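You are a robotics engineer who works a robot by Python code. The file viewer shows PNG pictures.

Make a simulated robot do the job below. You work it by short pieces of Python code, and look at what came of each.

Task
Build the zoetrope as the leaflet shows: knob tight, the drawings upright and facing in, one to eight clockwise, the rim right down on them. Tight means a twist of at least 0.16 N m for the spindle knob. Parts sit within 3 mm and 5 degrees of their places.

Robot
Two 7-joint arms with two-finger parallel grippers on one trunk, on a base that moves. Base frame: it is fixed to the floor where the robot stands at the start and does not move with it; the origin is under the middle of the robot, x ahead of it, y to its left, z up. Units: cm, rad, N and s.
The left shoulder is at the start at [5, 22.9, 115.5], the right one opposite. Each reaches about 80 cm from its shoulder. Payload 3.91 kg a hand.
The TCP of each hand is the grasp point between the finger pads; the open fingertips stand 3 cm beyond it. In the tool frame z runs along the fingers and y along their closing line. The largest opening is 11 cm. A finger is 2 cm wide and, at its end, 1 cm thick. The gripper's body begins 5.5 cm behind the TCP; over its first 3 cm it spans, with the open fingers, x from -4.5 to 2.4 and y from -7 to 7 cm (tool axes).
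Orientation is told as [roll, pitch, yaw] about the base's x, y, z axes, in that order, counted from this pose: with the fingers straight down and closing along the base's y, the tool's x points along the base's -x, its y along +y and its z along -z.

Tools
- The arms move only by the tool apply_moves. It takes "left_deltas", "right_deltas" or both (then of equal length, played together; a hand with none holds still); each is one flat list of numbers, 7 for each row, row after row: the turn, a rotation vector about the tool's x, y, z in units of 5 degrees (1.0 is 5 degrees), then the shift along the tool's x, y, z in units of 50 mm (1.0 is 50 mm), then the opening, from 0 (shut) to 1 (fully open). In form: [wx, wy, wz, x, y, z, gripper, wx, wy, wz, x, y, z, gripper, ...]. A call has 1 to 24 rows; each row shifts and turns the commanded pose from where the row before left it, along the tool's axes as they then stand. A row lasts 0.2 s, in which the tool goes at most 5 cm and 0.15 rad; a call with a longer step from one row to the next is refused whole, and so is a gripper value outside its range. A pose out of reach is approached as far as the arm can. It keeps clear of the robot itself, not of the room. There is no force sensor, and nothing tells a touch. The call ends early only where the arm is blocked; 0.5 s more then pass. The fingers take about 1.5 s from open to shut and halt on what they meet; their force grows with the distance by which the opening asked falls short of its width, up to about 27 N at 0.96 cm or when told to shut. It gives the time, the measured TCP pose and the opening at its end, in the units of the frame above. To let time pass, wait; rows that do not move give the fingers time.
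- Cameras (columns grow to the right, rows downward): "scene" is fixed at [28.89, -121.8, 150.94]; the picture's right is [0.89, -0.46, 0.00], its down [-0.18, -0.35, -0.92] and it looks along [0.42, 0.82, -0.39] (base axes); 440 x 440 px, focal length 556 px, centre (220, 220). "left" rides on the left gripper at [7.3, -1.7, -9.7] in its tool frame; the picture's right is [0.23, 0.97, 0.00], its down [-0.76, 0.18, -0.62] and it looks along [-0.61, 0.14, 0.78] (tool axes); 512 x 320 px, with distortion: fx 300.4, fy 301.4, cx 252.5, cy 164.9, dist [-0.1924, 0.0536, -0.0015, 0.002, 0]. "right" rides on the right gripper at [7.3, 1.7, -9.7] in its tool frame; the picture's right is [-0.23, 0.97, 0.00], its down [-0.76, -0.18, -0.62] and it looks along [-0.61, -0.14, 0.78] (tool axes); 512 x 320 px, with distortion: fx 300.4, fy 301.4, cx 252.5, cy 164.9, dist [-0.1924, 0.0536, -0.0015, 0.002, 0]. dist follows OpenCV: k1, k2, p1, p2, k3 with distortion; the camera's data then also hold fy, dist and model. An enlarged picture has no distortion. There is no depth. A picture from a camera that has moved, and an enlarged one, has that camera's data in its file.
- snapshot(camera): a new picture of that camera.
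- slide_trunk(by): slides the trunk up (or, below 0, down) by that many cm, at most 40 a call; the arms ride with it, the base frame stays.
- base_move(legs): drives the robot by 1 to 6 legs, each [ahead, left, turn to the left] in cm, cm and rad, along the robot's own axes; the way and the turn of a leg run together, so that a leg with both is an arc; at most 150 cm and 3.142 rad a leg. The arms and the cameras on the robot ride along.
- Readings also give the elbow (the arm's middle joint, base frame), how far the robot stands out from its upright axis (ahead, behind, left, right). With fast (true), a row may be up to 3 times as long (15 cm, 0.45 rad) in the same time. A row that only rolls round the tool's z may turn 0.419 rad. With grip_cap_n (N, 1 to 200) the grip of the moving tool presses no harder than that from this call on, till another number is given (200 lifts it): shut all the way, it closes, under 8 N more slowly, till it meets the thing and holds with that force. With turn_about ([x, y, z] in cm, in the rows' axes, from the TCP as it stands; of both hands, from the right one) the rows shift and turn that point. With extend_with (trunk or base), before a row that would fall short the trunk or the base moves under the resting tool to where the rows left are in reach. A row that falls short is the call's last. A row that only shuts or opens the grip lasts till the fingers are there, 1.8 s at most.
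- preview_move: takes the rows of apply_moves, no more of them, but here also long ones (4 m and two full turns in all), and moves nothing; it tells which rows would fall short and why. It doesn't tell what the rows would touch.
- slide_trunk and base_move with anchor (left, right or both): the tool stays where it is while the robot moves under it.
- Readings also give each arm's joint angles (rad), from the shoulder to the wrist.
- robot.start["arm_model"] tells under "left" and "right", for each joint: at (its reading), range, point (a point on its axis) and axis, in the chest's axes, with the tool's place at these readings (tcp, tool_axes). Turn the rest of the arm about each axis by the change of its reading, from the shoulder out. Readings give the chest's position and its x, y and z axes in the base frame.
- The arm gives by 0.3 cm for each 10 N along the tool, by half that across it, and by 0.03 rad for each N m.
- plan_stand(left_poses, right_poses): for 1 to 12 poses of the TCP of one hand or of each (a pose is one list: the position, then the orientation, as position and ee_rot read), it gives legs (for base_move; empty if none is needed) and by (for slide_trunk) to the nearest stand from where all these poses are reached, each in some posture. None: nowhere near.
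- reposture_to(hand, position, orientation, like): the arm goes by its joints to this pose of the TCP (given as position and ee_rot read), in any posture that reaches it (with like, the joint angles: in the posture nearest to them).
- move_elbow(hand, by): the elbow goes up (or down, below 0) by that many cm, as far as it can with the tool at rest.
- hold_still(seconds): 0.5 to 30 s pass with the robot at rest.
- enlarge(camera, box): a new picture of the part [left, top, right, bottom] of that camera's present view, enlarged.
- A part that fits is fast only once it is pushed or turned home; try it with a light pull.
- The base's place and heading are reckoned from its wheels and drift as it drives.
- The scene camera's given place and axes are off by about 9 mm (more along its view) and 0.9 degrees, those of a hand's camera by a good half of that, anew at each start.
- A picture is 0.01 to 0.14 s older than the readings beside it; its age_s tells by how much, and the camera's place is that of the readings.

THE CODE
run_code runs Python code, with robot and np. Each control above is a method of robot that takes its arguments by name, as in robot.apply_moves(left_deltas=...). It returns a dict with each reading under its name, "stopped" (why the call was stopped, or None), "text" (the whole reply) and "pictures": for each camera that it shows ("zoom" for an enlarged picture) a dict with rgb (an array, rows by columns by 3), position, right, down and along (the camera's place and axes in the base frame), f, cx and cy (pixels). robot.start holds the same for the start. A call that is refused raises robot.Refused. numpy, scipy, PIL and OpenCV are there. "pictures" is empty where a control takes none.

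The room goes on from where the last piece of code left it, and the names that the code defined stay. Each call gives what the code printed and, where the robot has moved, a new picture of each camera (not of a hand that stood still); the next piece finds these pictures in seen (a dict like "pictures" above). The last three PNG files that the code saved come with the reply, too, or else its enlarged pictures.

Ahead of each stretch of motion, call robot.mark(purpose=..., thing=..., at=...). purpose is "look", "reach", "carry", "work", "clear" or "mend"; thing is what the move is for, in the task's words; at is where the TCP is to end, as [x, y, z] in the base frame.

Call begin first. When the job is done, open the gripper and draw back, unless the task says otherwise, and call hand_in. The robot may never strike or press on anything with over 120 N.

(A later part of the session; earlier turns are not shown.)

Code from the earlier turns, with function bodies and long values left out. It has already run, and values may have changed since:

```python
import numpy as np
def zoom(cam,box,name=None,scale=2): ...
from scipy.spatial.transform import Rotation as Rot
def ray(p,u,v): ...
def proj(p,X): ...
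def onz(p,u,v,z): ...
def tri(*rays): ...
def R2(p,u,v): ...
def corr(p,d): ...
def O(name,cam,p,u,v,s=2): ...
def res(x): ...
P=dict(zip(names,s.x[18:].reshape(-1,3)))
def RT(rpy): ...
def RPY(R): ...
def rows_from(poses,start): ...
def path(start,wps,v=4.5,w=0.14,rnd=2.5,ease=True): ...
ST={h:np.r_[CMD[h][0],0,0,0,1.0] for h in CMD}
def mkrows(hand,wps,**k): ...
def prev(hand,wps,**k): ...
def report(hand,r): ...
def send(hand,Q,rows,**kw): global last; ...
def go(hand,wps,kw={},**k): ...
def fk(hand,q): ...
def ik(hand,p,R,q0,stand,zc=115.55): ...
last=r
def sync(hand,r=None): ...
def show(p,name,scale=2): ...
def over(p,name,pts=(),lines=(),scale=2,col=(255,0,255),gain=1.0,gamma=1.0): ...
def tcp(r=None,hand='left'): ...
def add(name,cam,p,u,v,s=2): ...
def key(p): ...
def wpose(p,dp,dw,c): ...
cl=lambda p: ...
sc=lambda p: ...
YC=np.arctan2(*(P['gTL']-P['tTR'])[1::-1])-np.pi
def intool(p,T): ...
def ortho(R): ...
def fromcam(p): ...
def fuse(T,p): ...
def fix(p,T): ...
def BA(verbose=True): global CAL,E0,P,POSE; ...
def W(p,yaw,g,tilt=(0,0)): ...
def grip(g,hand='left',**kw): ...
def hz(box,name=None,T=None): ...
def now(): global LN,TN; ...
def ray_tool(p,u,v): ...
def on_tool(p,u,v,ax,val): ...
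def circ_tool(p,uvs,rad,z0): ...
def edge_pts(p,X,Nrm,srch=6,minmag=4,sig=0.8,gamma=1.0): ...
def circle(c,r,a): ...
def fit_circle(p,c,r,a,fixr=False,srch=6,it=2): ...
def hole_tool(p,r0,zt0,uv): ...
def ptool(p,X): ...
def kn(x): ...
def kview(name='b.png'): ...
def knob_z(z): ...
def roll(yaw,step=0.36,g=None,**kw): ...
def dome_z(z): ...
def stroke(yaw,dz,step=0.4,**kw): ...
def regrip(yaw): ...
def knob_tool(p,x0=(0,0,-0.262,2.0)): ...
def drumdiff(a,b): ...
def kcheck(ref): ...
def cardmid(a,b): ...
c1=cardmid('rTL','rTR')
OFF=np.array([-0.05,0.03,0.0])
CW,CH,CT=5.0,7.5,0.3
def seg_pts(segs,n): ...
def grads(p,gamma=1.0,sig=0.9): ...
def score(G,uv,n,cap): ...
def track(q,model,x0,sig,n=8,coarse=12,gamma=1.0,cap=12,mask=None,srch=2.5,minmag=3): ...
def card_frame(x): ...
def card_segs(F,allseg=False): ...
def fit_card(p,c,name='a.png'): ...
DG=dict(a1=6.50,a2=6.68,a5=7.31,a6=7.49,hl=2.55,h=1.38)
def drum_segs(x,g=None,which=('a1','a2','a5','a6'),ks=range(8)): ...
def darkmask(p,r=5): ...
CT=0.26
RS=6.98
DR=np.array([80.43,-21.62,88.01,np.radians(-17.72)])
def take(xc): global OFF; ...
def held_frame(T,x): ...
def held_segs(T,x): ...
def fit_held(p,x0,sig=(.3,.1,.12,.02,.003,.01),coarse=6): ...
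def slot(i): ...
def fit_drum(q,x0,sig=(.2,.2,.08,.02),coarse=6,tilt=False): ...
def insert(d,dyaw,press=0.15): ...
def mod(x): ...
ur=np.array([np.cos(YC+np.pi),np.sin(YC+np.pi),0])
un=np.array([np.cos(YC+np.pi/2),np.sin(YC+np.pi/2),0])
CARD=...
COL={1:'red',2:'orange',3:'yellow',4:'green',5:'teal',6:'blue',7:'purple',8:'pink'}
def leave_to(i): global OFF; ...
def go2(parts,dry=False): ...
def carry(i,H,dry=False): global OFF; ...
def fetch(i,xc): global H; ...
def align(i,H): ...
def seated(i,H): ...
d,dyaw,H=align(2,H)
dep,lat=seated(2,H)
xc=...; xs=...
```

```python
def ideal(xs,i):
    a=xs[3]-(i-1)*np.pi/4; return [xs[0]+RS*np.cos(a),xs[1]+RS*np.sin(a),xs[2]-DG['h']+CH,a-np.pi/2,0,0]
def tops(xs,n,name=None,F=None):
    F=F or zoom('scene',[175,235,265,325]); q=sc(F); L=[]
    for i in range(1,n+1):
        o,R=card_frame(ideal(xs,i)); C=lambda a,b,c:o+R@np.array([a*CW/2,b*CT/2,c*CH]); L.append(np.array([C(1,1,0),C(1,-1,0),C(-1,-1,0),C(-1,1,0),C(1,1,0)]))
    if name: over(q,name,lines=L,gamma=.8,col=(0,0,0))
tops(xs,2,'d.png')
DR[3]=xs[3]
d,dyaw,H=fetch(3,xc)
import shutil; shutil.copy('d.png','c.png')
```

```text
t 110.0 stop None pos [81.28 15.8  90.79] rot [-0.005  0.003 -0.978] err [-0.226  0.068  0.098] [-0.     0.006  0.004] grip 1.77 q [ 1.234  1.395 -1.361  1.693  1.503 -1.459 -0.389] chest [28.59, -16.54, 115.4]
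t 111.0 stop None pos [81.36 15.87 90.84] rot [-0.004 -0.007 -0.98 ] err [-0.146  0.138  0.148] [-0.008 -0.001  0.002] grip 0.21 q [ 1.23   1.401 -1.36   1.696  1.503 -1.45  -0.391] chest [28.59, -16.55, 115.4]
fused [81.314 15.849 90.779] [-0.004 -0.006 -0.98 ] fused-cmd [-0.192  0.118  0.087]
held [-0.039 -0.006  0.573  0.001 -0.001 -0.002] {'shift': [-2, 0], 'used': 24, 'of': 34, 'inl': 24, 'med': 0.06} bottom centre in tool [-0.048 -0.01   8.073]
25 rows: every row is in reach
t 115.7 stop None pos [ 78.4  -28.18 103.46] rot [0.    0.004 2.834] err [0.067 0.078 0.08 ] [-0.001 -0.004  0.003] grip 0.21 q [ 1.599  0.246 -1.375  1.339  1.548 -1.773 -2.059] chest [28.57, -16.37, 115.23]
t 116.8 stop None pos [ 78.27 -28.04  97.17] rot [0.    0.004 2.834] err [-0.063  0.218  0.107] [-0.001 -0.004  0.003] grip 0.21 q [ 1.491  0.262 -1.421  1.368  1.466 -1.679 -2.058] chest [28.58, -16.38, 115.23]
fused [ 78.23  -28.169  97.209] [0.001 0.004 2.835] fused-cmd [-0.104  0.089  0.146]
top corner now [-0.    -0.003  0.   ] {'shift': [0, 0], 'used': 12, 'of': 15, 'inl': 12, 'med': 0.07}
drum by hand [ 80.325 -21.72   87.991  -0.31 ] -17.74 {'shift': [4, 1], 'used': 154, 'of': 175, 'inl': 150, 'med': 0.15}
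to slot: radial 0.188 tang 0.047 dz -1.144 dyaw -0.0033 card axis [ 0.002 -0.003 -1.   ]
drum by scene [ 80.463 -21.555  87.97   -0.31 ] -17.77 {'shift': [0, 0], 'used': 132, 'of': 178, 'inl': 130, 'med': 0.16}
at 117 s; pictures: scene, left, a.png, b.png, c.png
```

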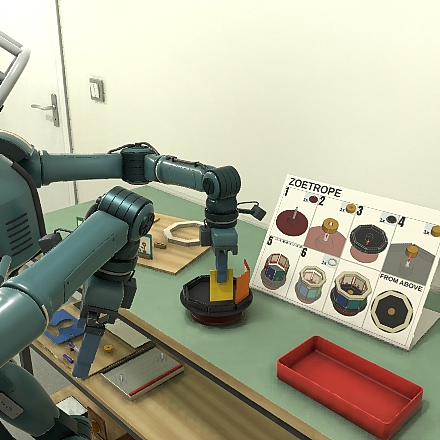

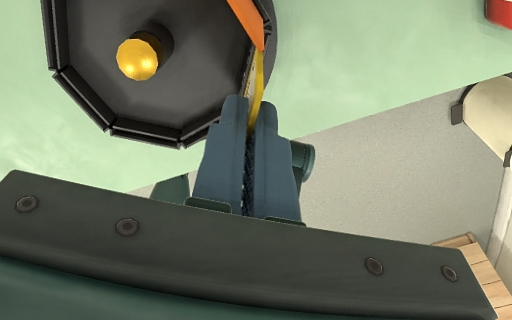

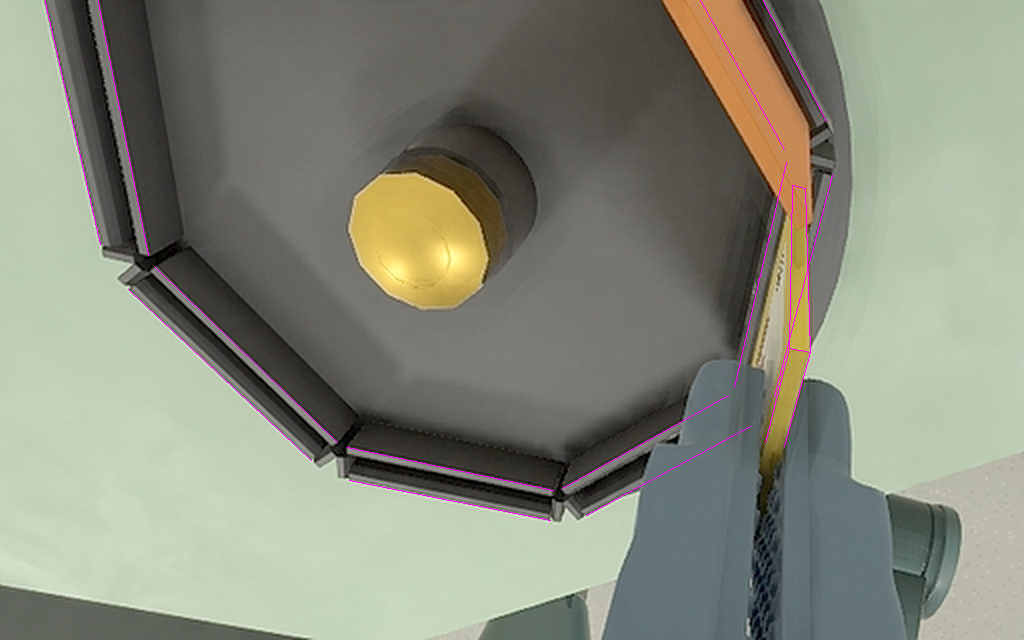

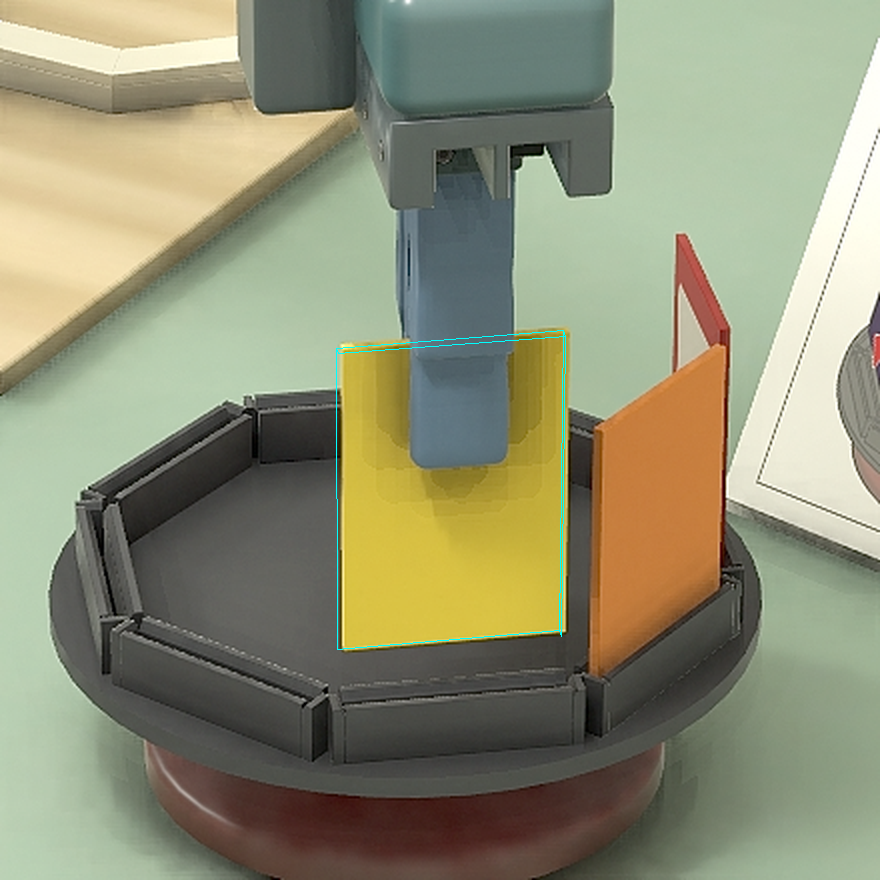

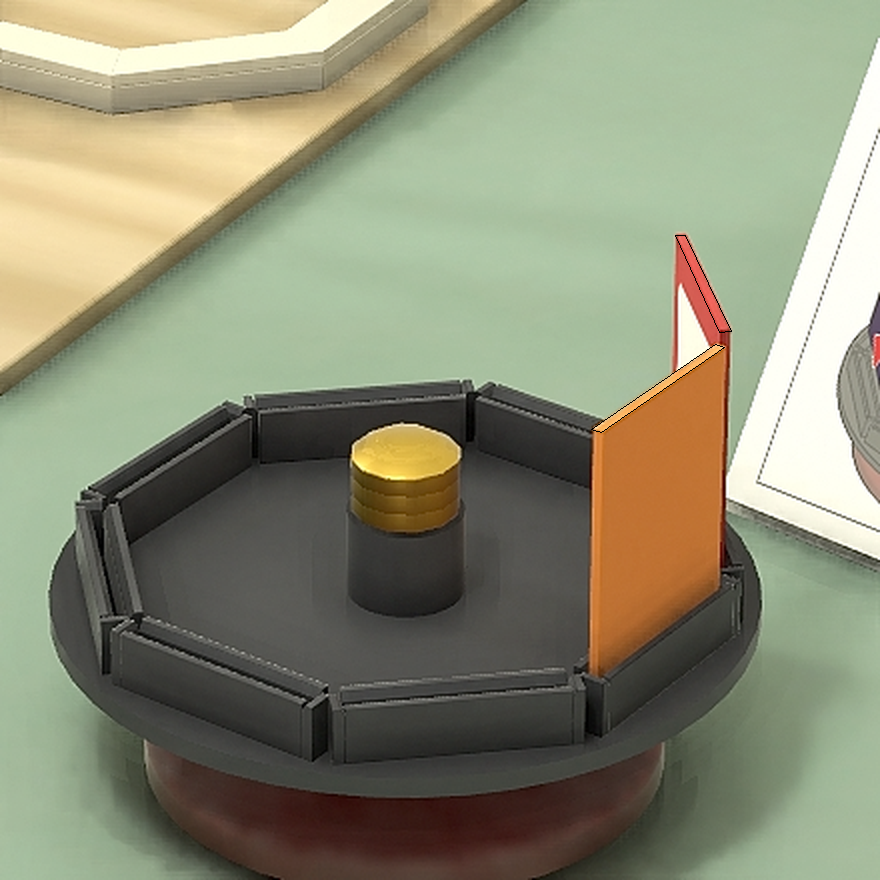

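```python
insert(d,dyaw,press=0.1); dep,lat=seated(3,H)
if dep>1.3 and lat<0.2:
    xc,xs=leave_to(4); tops(xs,3,'b.png')
```

```text
t 118.1 stop None pos [ 78.33 -28.22  94.56] rot [0.001 0.003 2.827] err [0.009 0.231 0.171] [-0.002 -0.003 -0.001] grip 0.21 q [ 1.447  0.255 -1.442  1.354  1.431 -1.639 -2.073] chest [28.58, -16.38, 115.23]
fused [ 78.279 -28.301  94.58 ] [0.001 0.002 2.827] fused-cmd [-0.042  0.151  0.191]
top corner now [-0.    -0.003 -0.018] {'shift': [0, 0], 'used': 14, 'of': 15, 'inl': 14, 'med': 0.22}
drum by hand [ 80.396 -21.733  88.02   -0.298   0.004   0.011] -17.1 {'shift': [3, 2], 'used': 125, 'of': 152, 'inl': 123, 'med': 0.19}
card foot in slot: radial -0.070 tang -0.104 depth 1.491
22 rows: every row is in reach
t 118.6 stop None pos [ 78.41 -28.23  94.42] rot [0.001 0.003 2.827] err [0.089 0.221 0.031] [-0.002 -0.003 -0.001] grip 1.88 q [ 1.445  0.255 -1.442  1.354  1.429 -1.637 -2.073] chest [28.57, -16.38, 115.23]
t 123.7 stop None pos [63.16 29.66 96.06] rot [-0.004  0.002 -0.975] err [-0.009  0.171  0.09 ] [-0.001  0.004 -0.002] grip 2.9 q [ 1.412  2.147 -1.492  2.07   1.621 -1.484 -0.752] chest [28.68, -16.54, 115.12]
fused [63.134 29.595 96.117] [-0.003  0.002 -0.974] fused-cmd [-0.035  0.106  0.147]
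card [63.056 29.429 90.205 -0.987  0.001  0.003] {'shift': [-4, 0], 'used': 33, 'of': 37, 'inl': 27, 'med': 0.39}
drum by scene [ 80.447 -21.633  88.011  -0.305  -0.003  -0.001] -17.49 {'shift': [0, 0], 'used': 138, 'of': 184, 'inl': 134, 'med': 0.16}
at 124 s; pictures: scene, left, c.png, a.png, b.png
```

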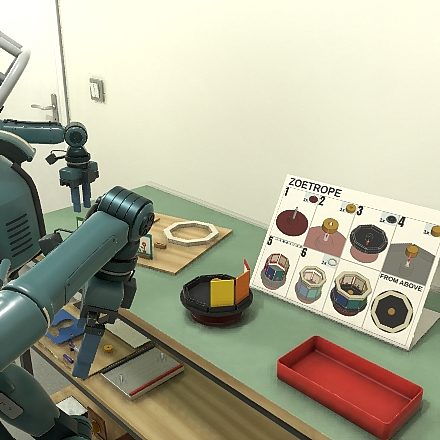

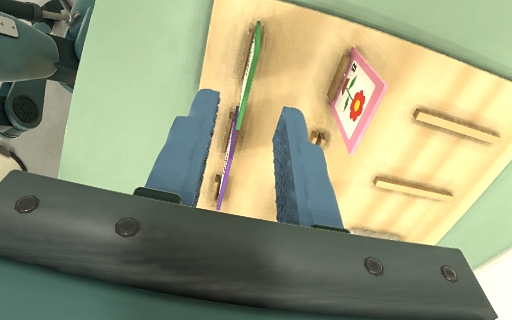

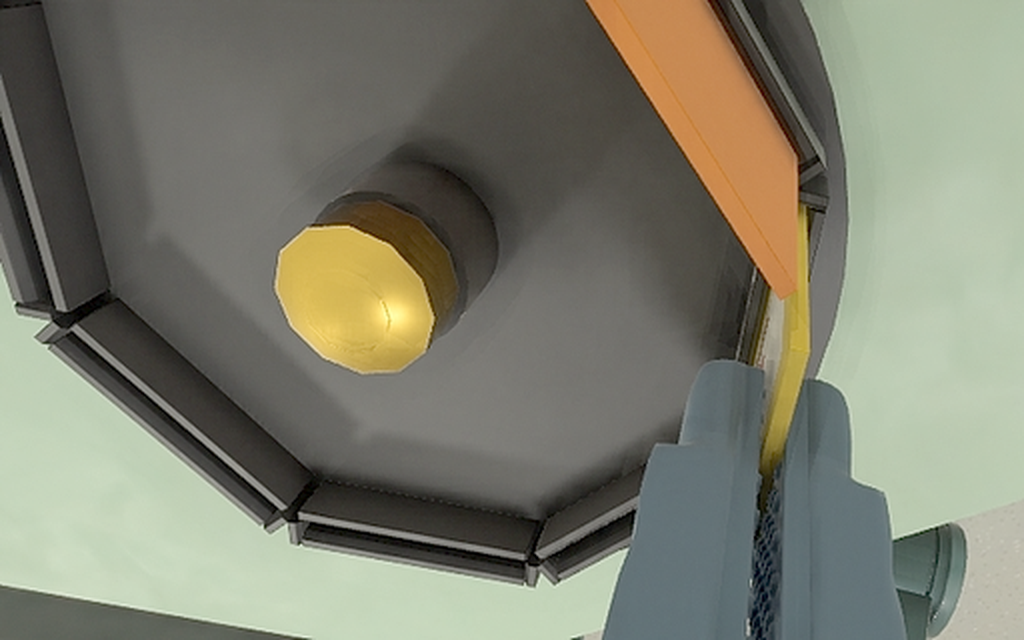

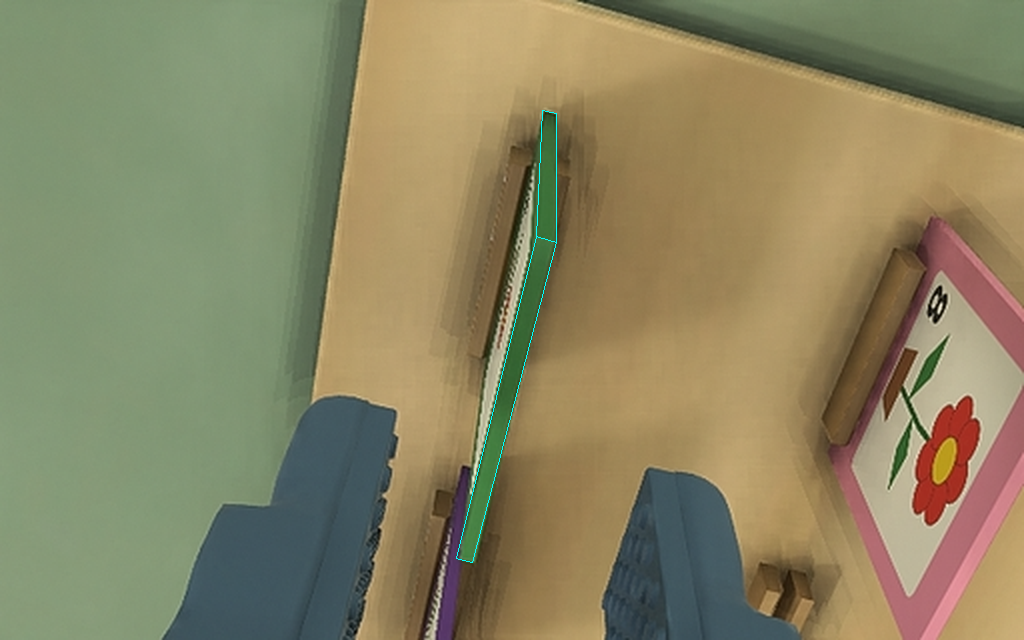

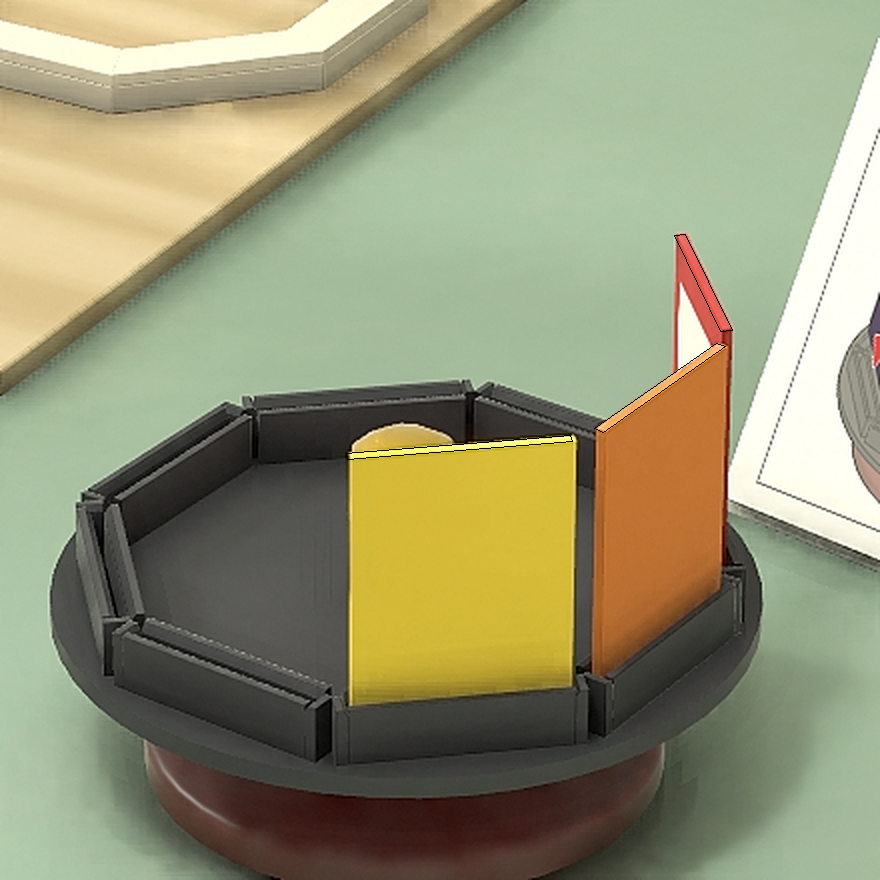

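```python
def carry(i,H,dry=False):
    global OFF
    c=ST['left'].copy(); sp,yw,a=slot(i); OFF=np.array([-0.03,0.15,0.14])
    t=sp-(RT([0,0,yw])@[H[0],0,0])[:2]; zh=DR[2]+1.1+CH+H[2]
    m=c[:2]+(t-c[:2])*0.5
    p1=[(np.r_[c[:2],101.3],[0,0,c[5]],0),W([*m,104.5],c[5]+(yw-c[5])*0.5,0),W([*t,103.5],yw,0)]
    robot.mark(purpose='carry',thing='card %d (%s)'%(i,COL[i]),at=[float(t[0]),float(t[1]),float(zh-2.5)])
    return go2([(p1,dict(rnd=2.0,w=0.147)),([W([*t,zh],yw,0)],dict(v=2.8))],dry)
DR[3]=xs[3]
d,dyaw,H=fetch(4,xc)
```

```text
t 124.9 stop None pos [63.17 29.53 90.69] rot [-0.005  0.    -0.986] err [0.079 0.208 0.037] [-0.003  0.004  0.001] grip 1.79 q [ 1.398  2.117 -1.662  2.061  1.539 -1.321 -0.749] chest [28.62, -16.51, 114.98]
t 125.8 stop None pos [63.18 29.54 90.69] rot [-0.005  0.    -0.986] err [0.089 0.218 0.037] [-0.003  0.004  0.001] grip 0.22 q [ 1.398  2.117 -1.662  2.059  1.539 -1.319 -0.749] chest [28.62, -16.5, 114.98]
fused [63.153 29.509 90.711] [-0.004  0.001 -0.987] fused-cmd [0.062 0.186 0.058]
held [ 0.022 -0.036  0.562 -0.001 -0.002  0.009] {'shift': [0, -2], 'used': 24, 'of': 34, 'inl': 22, 'med': 0.16} bottom centre in tool [ 0.008 -0.029  8.062]
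30 rows: every row is in reach
t 132.5 stop None pos [ 74.12 -24.89  97.2 ] rot [0.    0.    2.058] err [-0.139  0.084  0.168] [0.    0.    0.007] grip 0.2 q [ 1.531  0.393 -1.482  1.635  1.538 -1.648 -2.69 ] chest [28.62, -16.49, 114.86]
fused [ 74.077 -24.892  97.172] [-0.001  0.     2.057] fused-cmd [-0.182  0.082  0.14 ]
top corner now [-0.026 -0.009  0.   ] {'shift': [-1, 1], 'used': 13, 'of': 15, 'inl': 10, 'med': 0.11}
drum by hand [ 80.274 -21.632  88.055  -0.303] -17.38 {'shift': [3, 2], 'used': 151, 'of': 182, 'inl': 144, 'med': 0.15}
to slot: radial -0.021 tang -0.026 dz -1.055 dyaw -0.0046 card axis [-0.001  0.001 -1.   ]
drum by scene [ 80.639 -21.559  87.882  -0.31 ] -17.76 {'shift': [4, 1], 'used': 91, 'of': 123, 'inl': 87, 'med': 0.51}
at 133 s; pictures: scene, left, c.png, a.png, b.png
```

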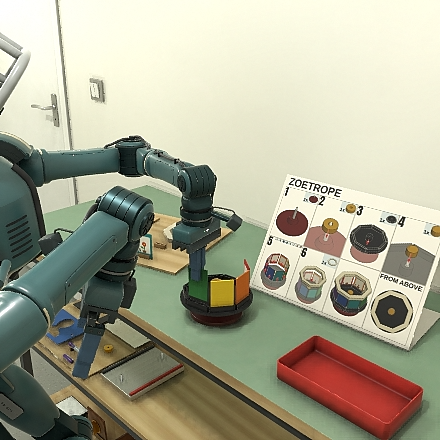

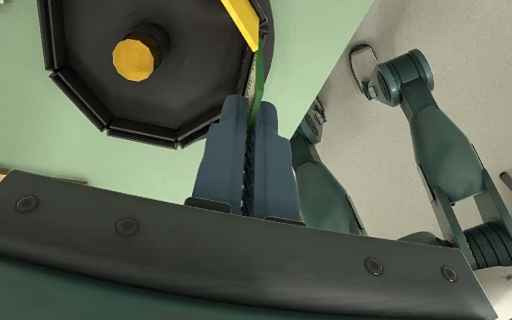

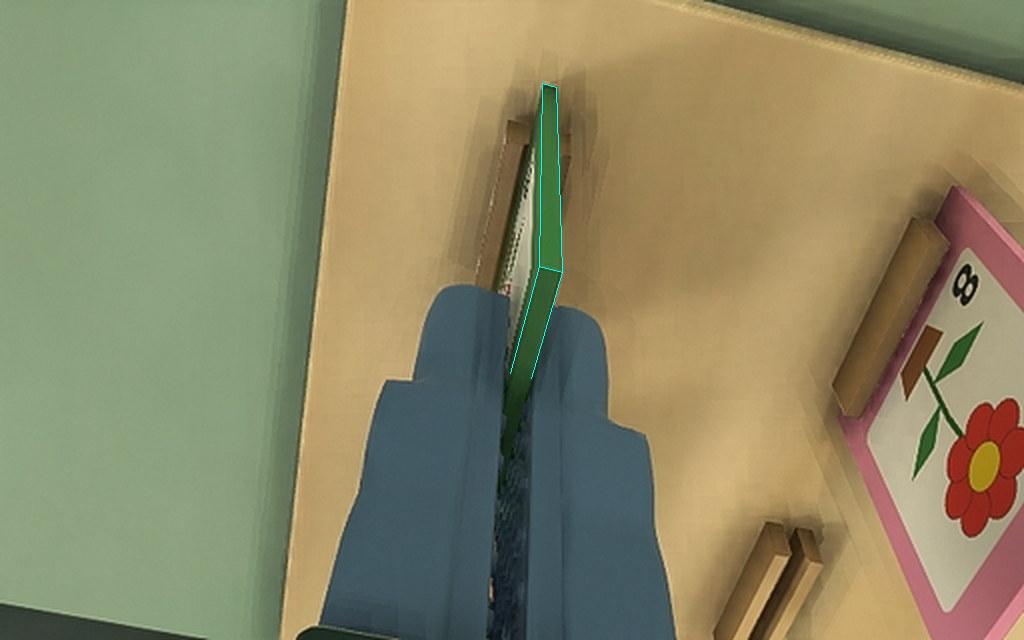

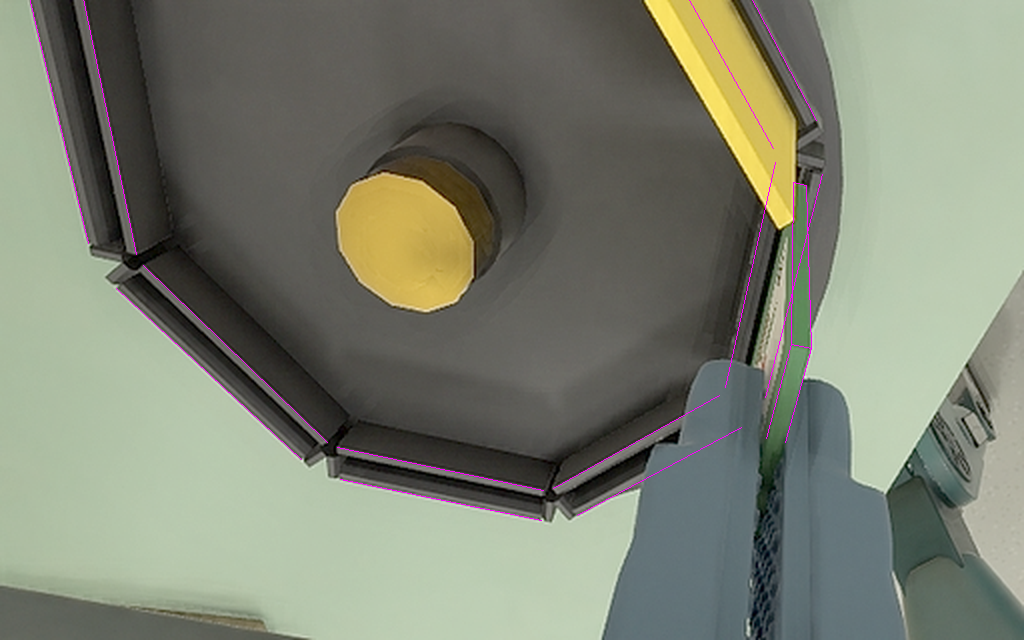

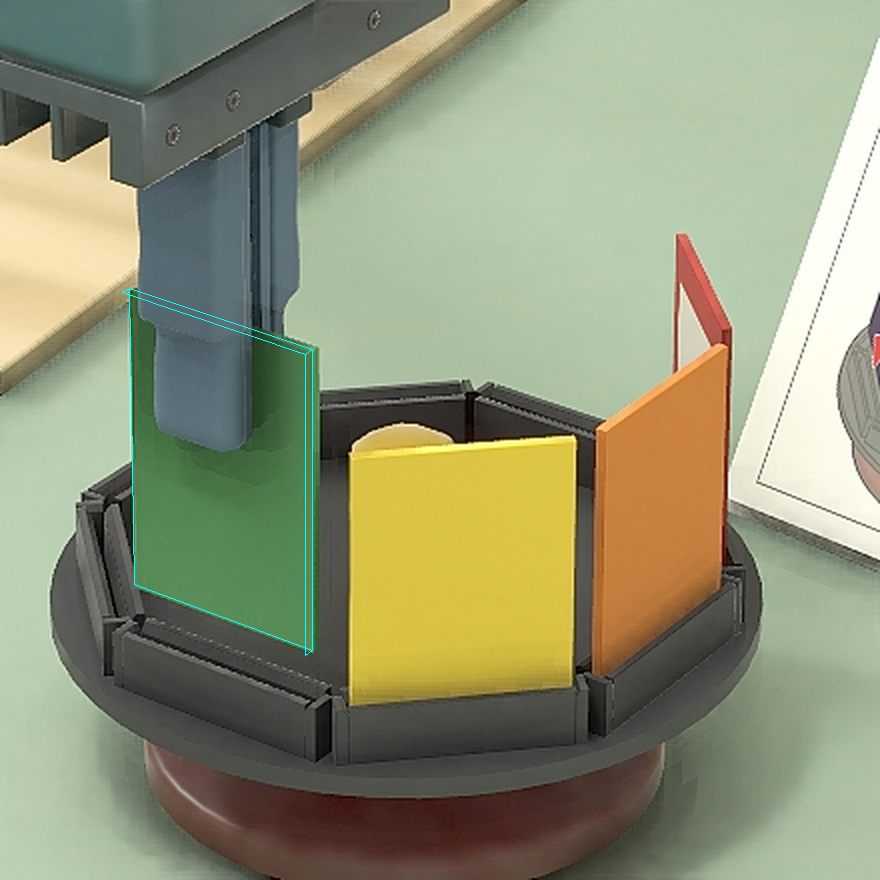

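```python
insert(d,dyaw,press=0.1); dep,lat=seated(4,H)
if dep>1.3 and lat<0.2:
    xc,xs=leave_to(5); tops(xs,4,'b.png')
```

```text
t 133.8 stop None pos [ 74.22 -24.84  94.58] rot [-0.003  0.001  2.048] err [-0.045  0.102  0.133] [ 0.    -0.003  0.002] grip 0.2 q [ 1.487  0.394 -1.504  1.635  1.494 -1.609 -2.702] chest [28.62, -16.49, 114.86]
fused [ 74.104 -24.888  94.594] [-0.002  0.001  2.049] fused-cmd [-0.161  0.054  0.147]
top corner now [-0.001 -0.001 -0.047] {'shift': [0, 1], 'used': 15, 'of': 15, 'inl': 15, 'med': 0.48}
drum by hand [ 80.286 -21.659  88.008  -0.305   0.     -0.001] -17.5 {'shift': [3, 1], 'used': 127, 'of': 148, 'inl': 125, 'med': 0.15}
card foot in slot: radial -0.020 tang 0.026 depth 1.422
27 rows: every row is in reach
t 134.4 stop None pos [ 74.22 -24.84  94.58] rot [-0.003  0.001  2.048] err [-0.045  0.102  0.133] [ 0.    -0.003  0.002] grip 1.86 q [ 1.487  0.394 -1.504  1.635  1.494 -1.609 -2.702] chest [28.62, -16.5, 114.86]
t 141.0 stop None pos [75.2  11.73 95.91] rot [-0.001  0.002 -0.97 ] err [-0.009  0.093 -0.06 ] [0.001 0.002 0.003] grip 2.82 q [ 1.396  1.497 -1.407  2.018  1.555 -1.571 -0.155] chest [28.7, -16.46, 115.44]
fused [75.127 11.695 95.95 ] [-0.     0.002 -0.97 ] fused-cmd [-0.082  0.059 -0.02 ]
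card [75.149 11.555 90.188 -0.98  -0.002 -0.001] {'shift': [-4, 2], 'used': 33, 'of': 37, 'inl': 25, 'med': 0.34}
drum by scene [ 80.436 -21.627  88.004  -0.311  -0.004  -0.002] -17.81 {'shift': [0, 0], 'used': 70, 'of': 100, 'inl': 68, 'med': 0.14}
at 141 s; pictures: scene, left, c.png, a.png, b.png
```

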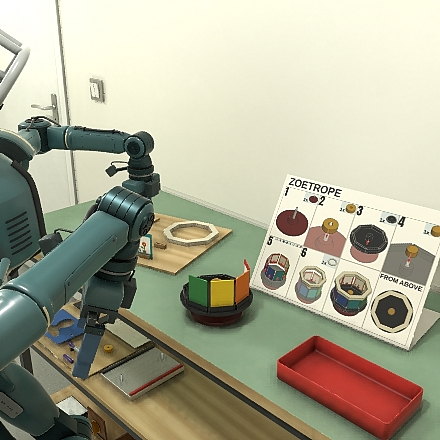

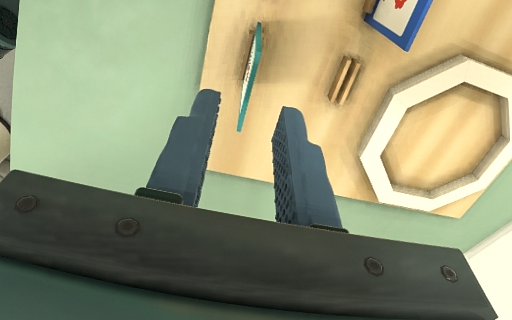

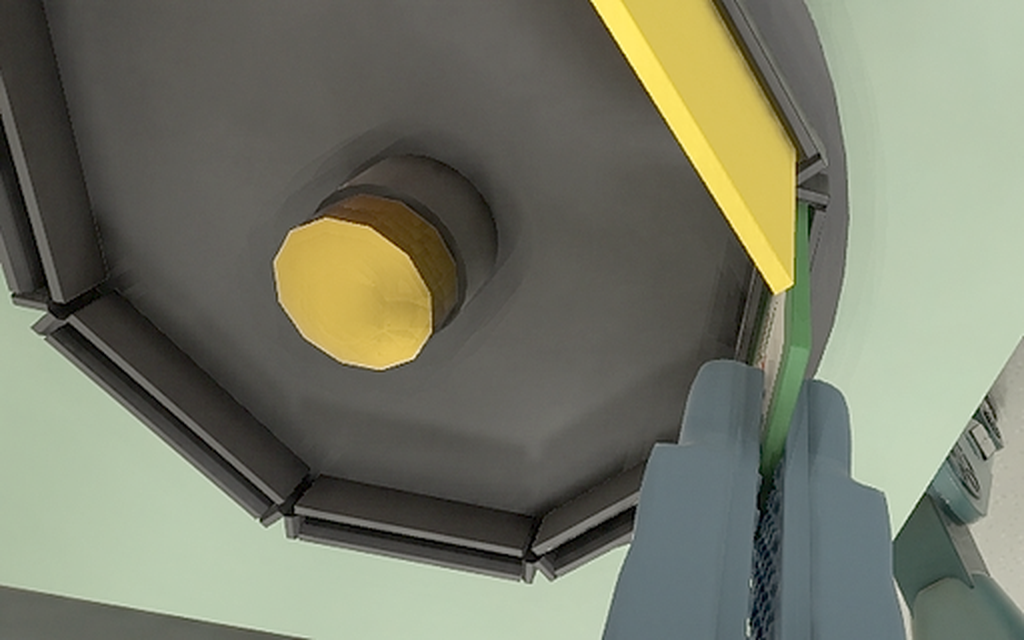

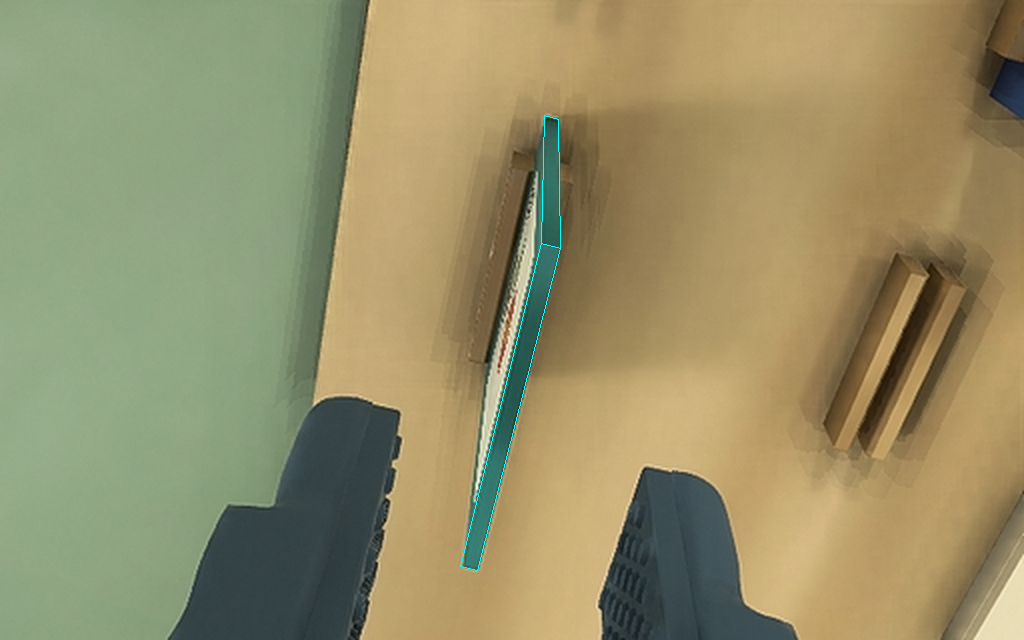

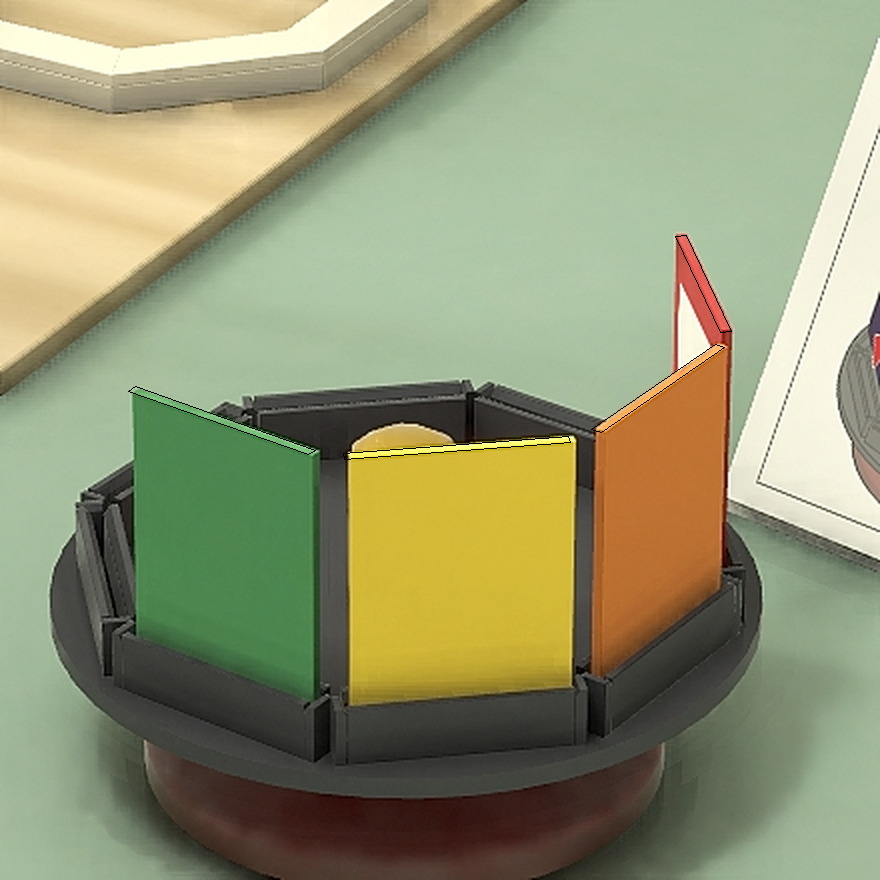

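```python
DR[3]=np.radians(-17.55)
d,dyaw,H=fetch(5,xc)
```

```text
t 142.4 stop None pos [75.06 11.67 90.81] rot [-0.002  0.003 -0.982] err [-0.171  0.173 -0.01 ] [ 0.001  0.003 -0.002] grip 1.81 q [ 1.293  1.477 -1.466  1.998  1.475 -1.428 -0.159] chest [28.7, -16.45, 115.44]
t 143.2 stop None pos [75.05 11.66 90.81] rot [-0.002  0.003 -0.982] err [-0.181  0.163 -0.01 ] [ 0.001  0.003 -0.002] grip 0.22 q [ 1.293  1.478 -1.466  1.998  1.475 -1.428 -0.159] chest [28.7, -16.46, 115.44]
fused [75.132 11.586 90.851] [-0.001  0.002 -0.981] fused-cmd [-0.099  0.089  0.031]
held [ 0.008 -0.012  0.667  0.004 -0.002  0.004] {'shift': [0, -4], 'used': 32, 'of': 34, 'inl': 31, 'med': 0.08} bottom centre in tool [-0.008 -0.04   8.167]
23 rows: every row is in reach
t 148.3 stop None pos [ 73.89 -19.46  97.14] rot [-0.004  0.002  1.263] err [0.083 0.197 0.003] [-0.003 -0.003 -0.001] grip 0.18 q [ 1.541  0.567 -1.527  1.798  1.552 -1.6    2.789] chest [28.64, -16.5, 116.01]
fused [ 73.864 -19.59   97.176] [-0.004  0.003  1.263] fused-cmd [0.056 0.067 0.039]
top corner now [-0.028  0.01   0.   ] {'shift': [0, 1], 'used': 14, 'of': 15, 'inl': 14, 'med': 0.43}
drum by hand [ 80.393 -21.595  88.035  -0.305] -17.49 {'shift': [1, 1], 'used': 123, 'of': 150, 'inl': 117, 'med': 0.18}
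to slot: radial 0.178 tang -0.063 dz -0.974 dyaw 0.0026 card axis [ 0.002 -0.001 -1.   ]
drum by scene [ 80.403 -21.651  88.029  -0.303] -17.36 {'shift': [-1, 0], 'used': 74, 'of': 87, 'inl': 71, 'med': 0.21}
at 148 s; pictures: scene, left, c.png, a.png, b.png
```

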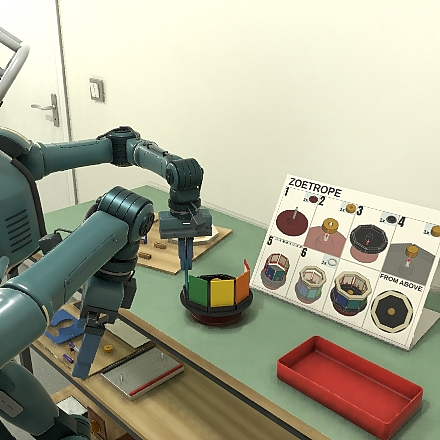

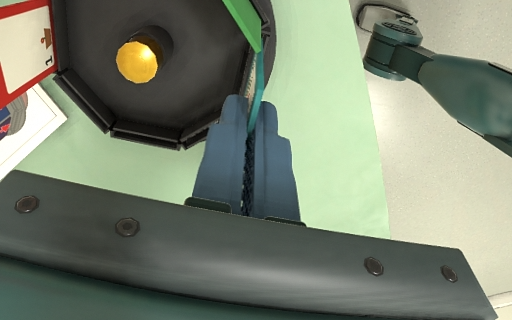

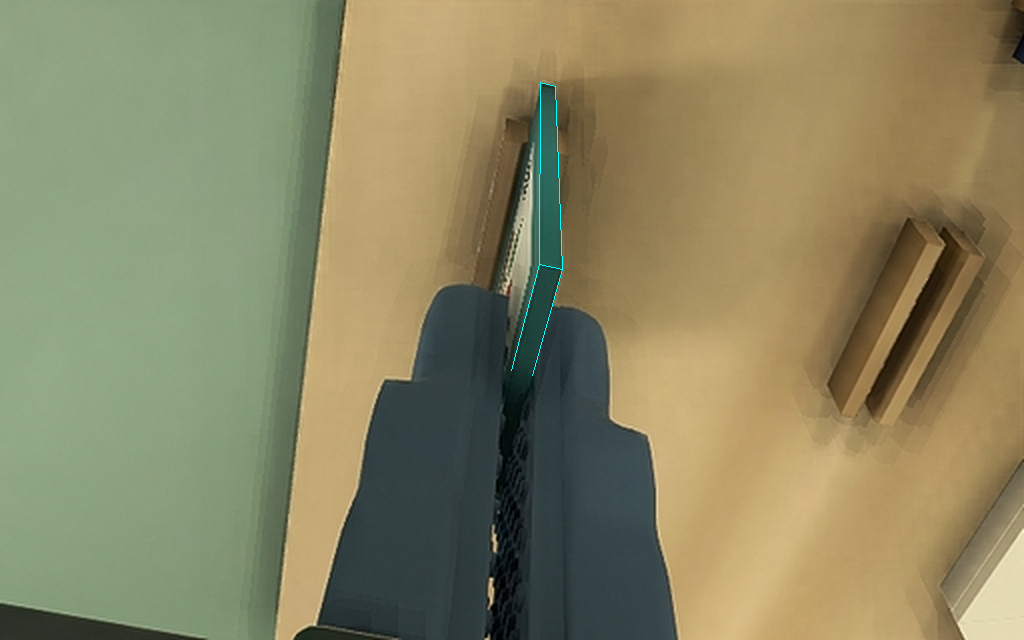

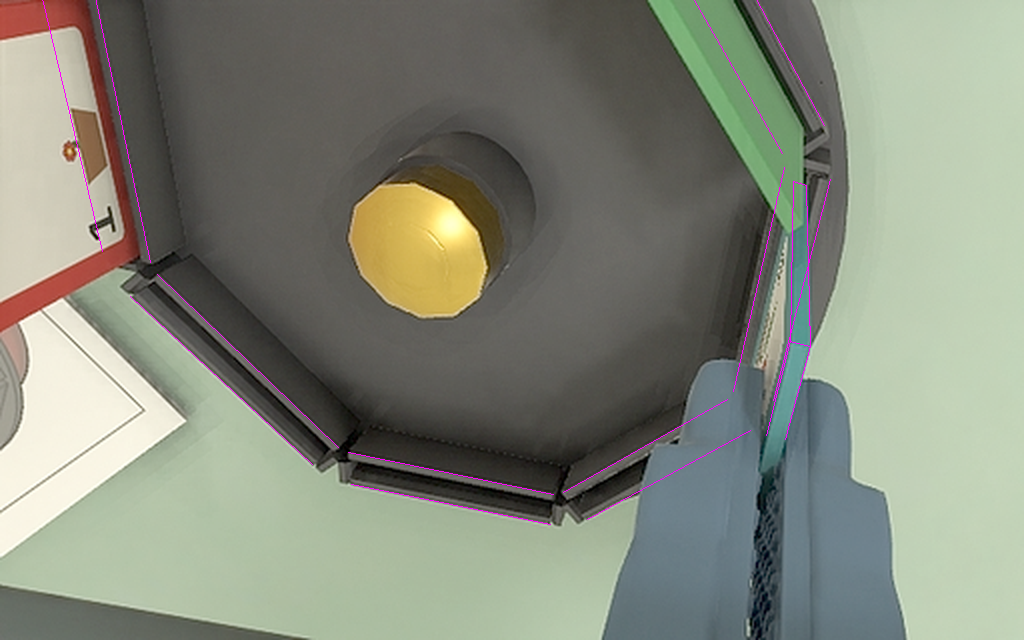

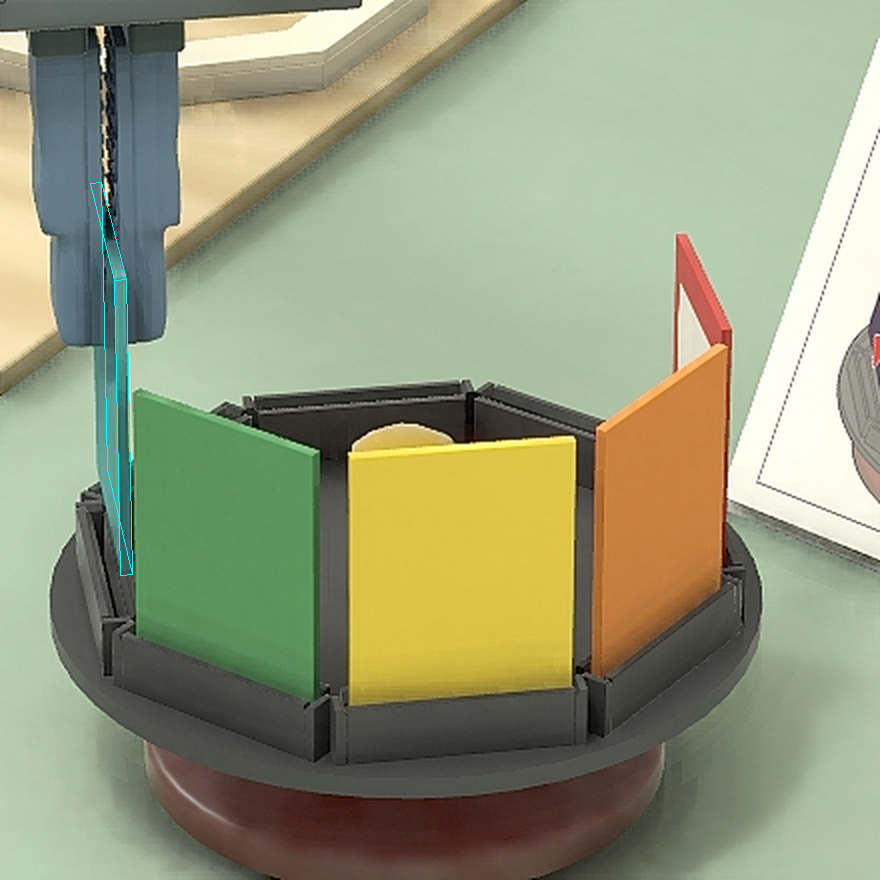

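```python
d5=d.copy(); d5[:2]*=0.85
insert(d5,dyaw,press=0.1); dep,lat=seated(5,H)
if dep>1.3 and lat<0.2:
    xc,xs=leave_to(6); tops(np.r_[80.43,-21.63,88.015,xs[3]],5,'b.png')
```

```text
t 149.6 stop None pos [ 73.66 -19.46  94.62] rot [-0.005  0.001  1.262] err [-0.019  0.101 -0.013] [-0.002 -0.004 -0.005] grip 0.18 q [ 1.496  0.571 -1.552  1.805  1.501 -1.562  2.793] chest [28.64, -16.5, 116.01]
fused [ 73.553 -19.445  94.621] [-0.004  0.002  1.263] fused-cmd [-0.127  0.116 -0.012]
top corner now [-0.001  0.004 -0.034] {'shift': [0, 1], 'used': 15, 'of': 15, 'inl': 15, 'med': 0.41}
drum by hand [ 80.247 -21.664  88.139  -0.285   0.008   0.018] -16.32 {'shift': [5, 1], 'used': 110, 'of': 123, 'inl': 103, 'med': 0.16}
card foot in slot: radial 0.004 tang -0.235 depth 1.790
at 150 s; pictures: scene, left, c.png
```

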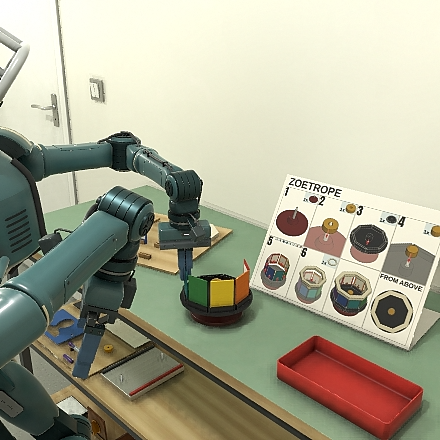

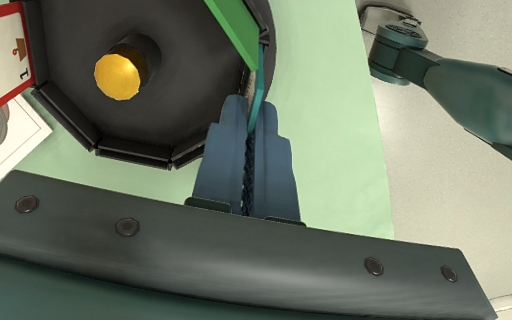

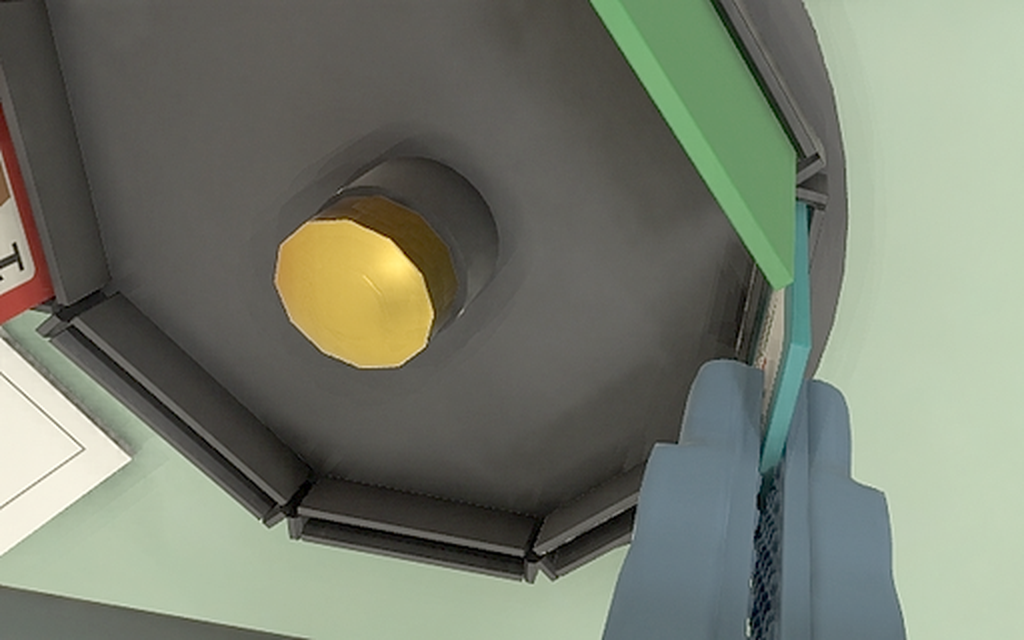

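```python
F=zoom('scene',[175,235,265,325]); xs,info=fit_drum(sc(F),DR,sig=(.05,.05,.08,.02),tilt=True); print(xs,info); tops(np.r_[80.43,-21.63,88.015,xs[3]],5,'b.png',F)
Lw=hz([30,0,330,187]); xd,info=fit_drum(cl(Lw),DR); print(xd,info); over(cl(Lw),'a.png',lines=[np.array(s) for s in drum_segs(xd,which=('a1','a6'))],gamma=.6)
```

```text
[ 80.376 -21.598  88.035  -0.303  -0.005  -0.001] {'shift': [-2, 0], 'used': 64, 'of': 76, 'inl': 59, 'med': 0.21}
[ 80.247 -21.503  87.97   -0.3  ] {'shift': [5, 1], 'used': 118, 'of': 127, 'inl': 114, 'med': 0.14}
at 150 s; pictures: b.png, a.png
```

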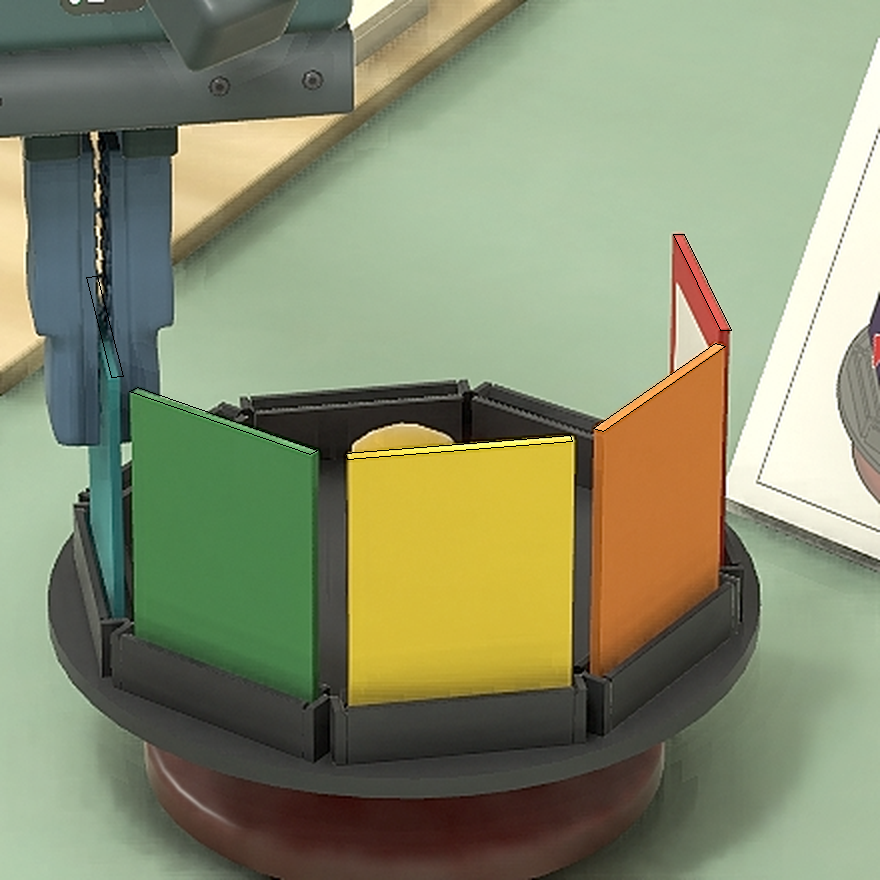

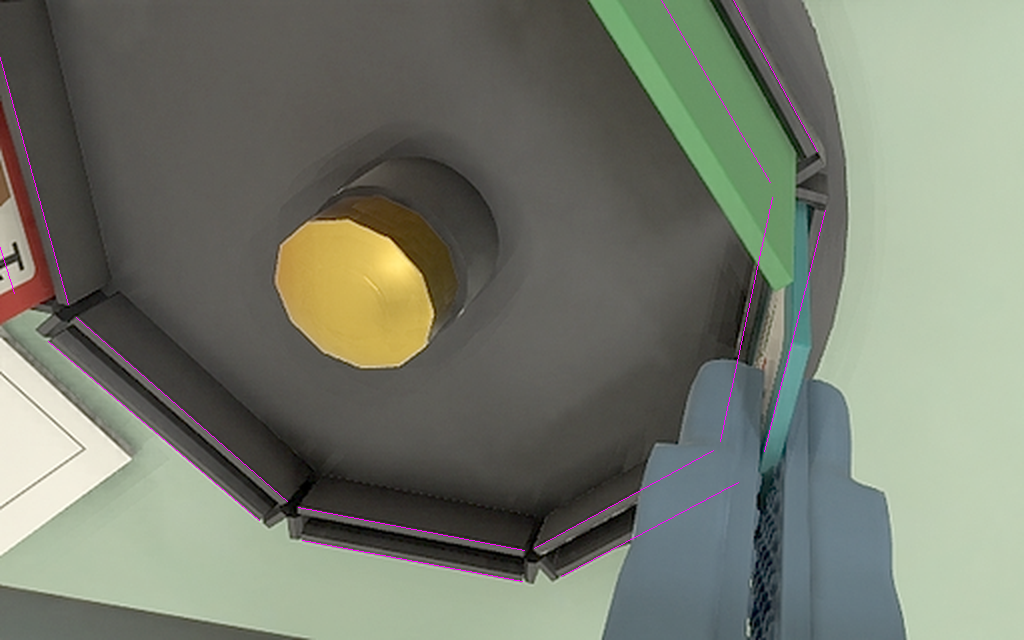

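```python
def seated(i,H):
    now(); Lw=hz([30,0,330,187]); Lh=hz([130,20,370,200]); T=Lw['T']
    x,info=track(cl(Lh),lambda x:[held_segs(T,x)[k] for k in (0,1,4)],H,(.005,.1,.15,.001,.001,.003),n=5,coarse=4); print('top corner now',x[:3]-H[:3],info)
    xd,info=fit_drum(cl(Lw),DR); print('drum by hand',xd,np.degrees(xd[3]).round(2),info)
    a=xd[3]-(i-1)*np.pi/4; e=np.array([np.cos(a),np.sin(a),0]); t=np.array([-np.sin(a),np.cos(a),0])
    o,R=held_frame(T,x); d=o+R[:,2]*CH-xd[:3]-RS*e; print('card foot in slot: radial %.3f tang %.3f depth %.3f'%(d@e,d@t,-d[2]))
    over(cl(Lw),'c.png',gamma=.6); DR[3]=xd[3]
    return -d[2],np.hypot(d@e,d@t)
xc,xs=leave_to(6); tops(np.r_[80.43,-21.63,88.015,xs[3]],5,'b.png')
```

```text
20 rows: every row is in reach
t 150.6 stop None pos [ 73.66 -19.47  94.63] rot [-0.002  0.001  1.273] err [-0.019  0.091 -0.003] [-0.002 -0.002  0.006] grip 1.88 q [ 1.496  0.569 -1.55   1.805  1.501 -1.564  2.801] chest [28.65, -16.5, 116.01]
t 155.1 stop None pos [77.17 22.07 95.9 ] rot [ 0.001  0.003 -0.974] err [-0.197  0.322 -0.07 ] [ 0.003  0.001 -0.001] grip 2.81 q [ 1.377  1.621 -1.417  1.789  1.569 -1.531 -0.508] chest [28.65, -16.5, 116.02]
fused [77.166 21.968 95.925] [ 0.001  0.003 -0.973] fused-cmd [-0.2    0.221 -0.045]
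card [77.256 21.707 90.157 -0.984 -0.     0.003] {'shift': [-4, 0], 'used': 32, 'of': 37, 'inl': 25, 'med': 0.32}
drum by scene [ 80.386 -21.612  87.99   -0.304  -0.002  -0.005] -17.4 {'shift': [-1, 0], 'used': 51, 'of': 83, 'inl': 49, 'med': 0.11}
at 155 s; pictures: scene, left, a.png, b.png
```

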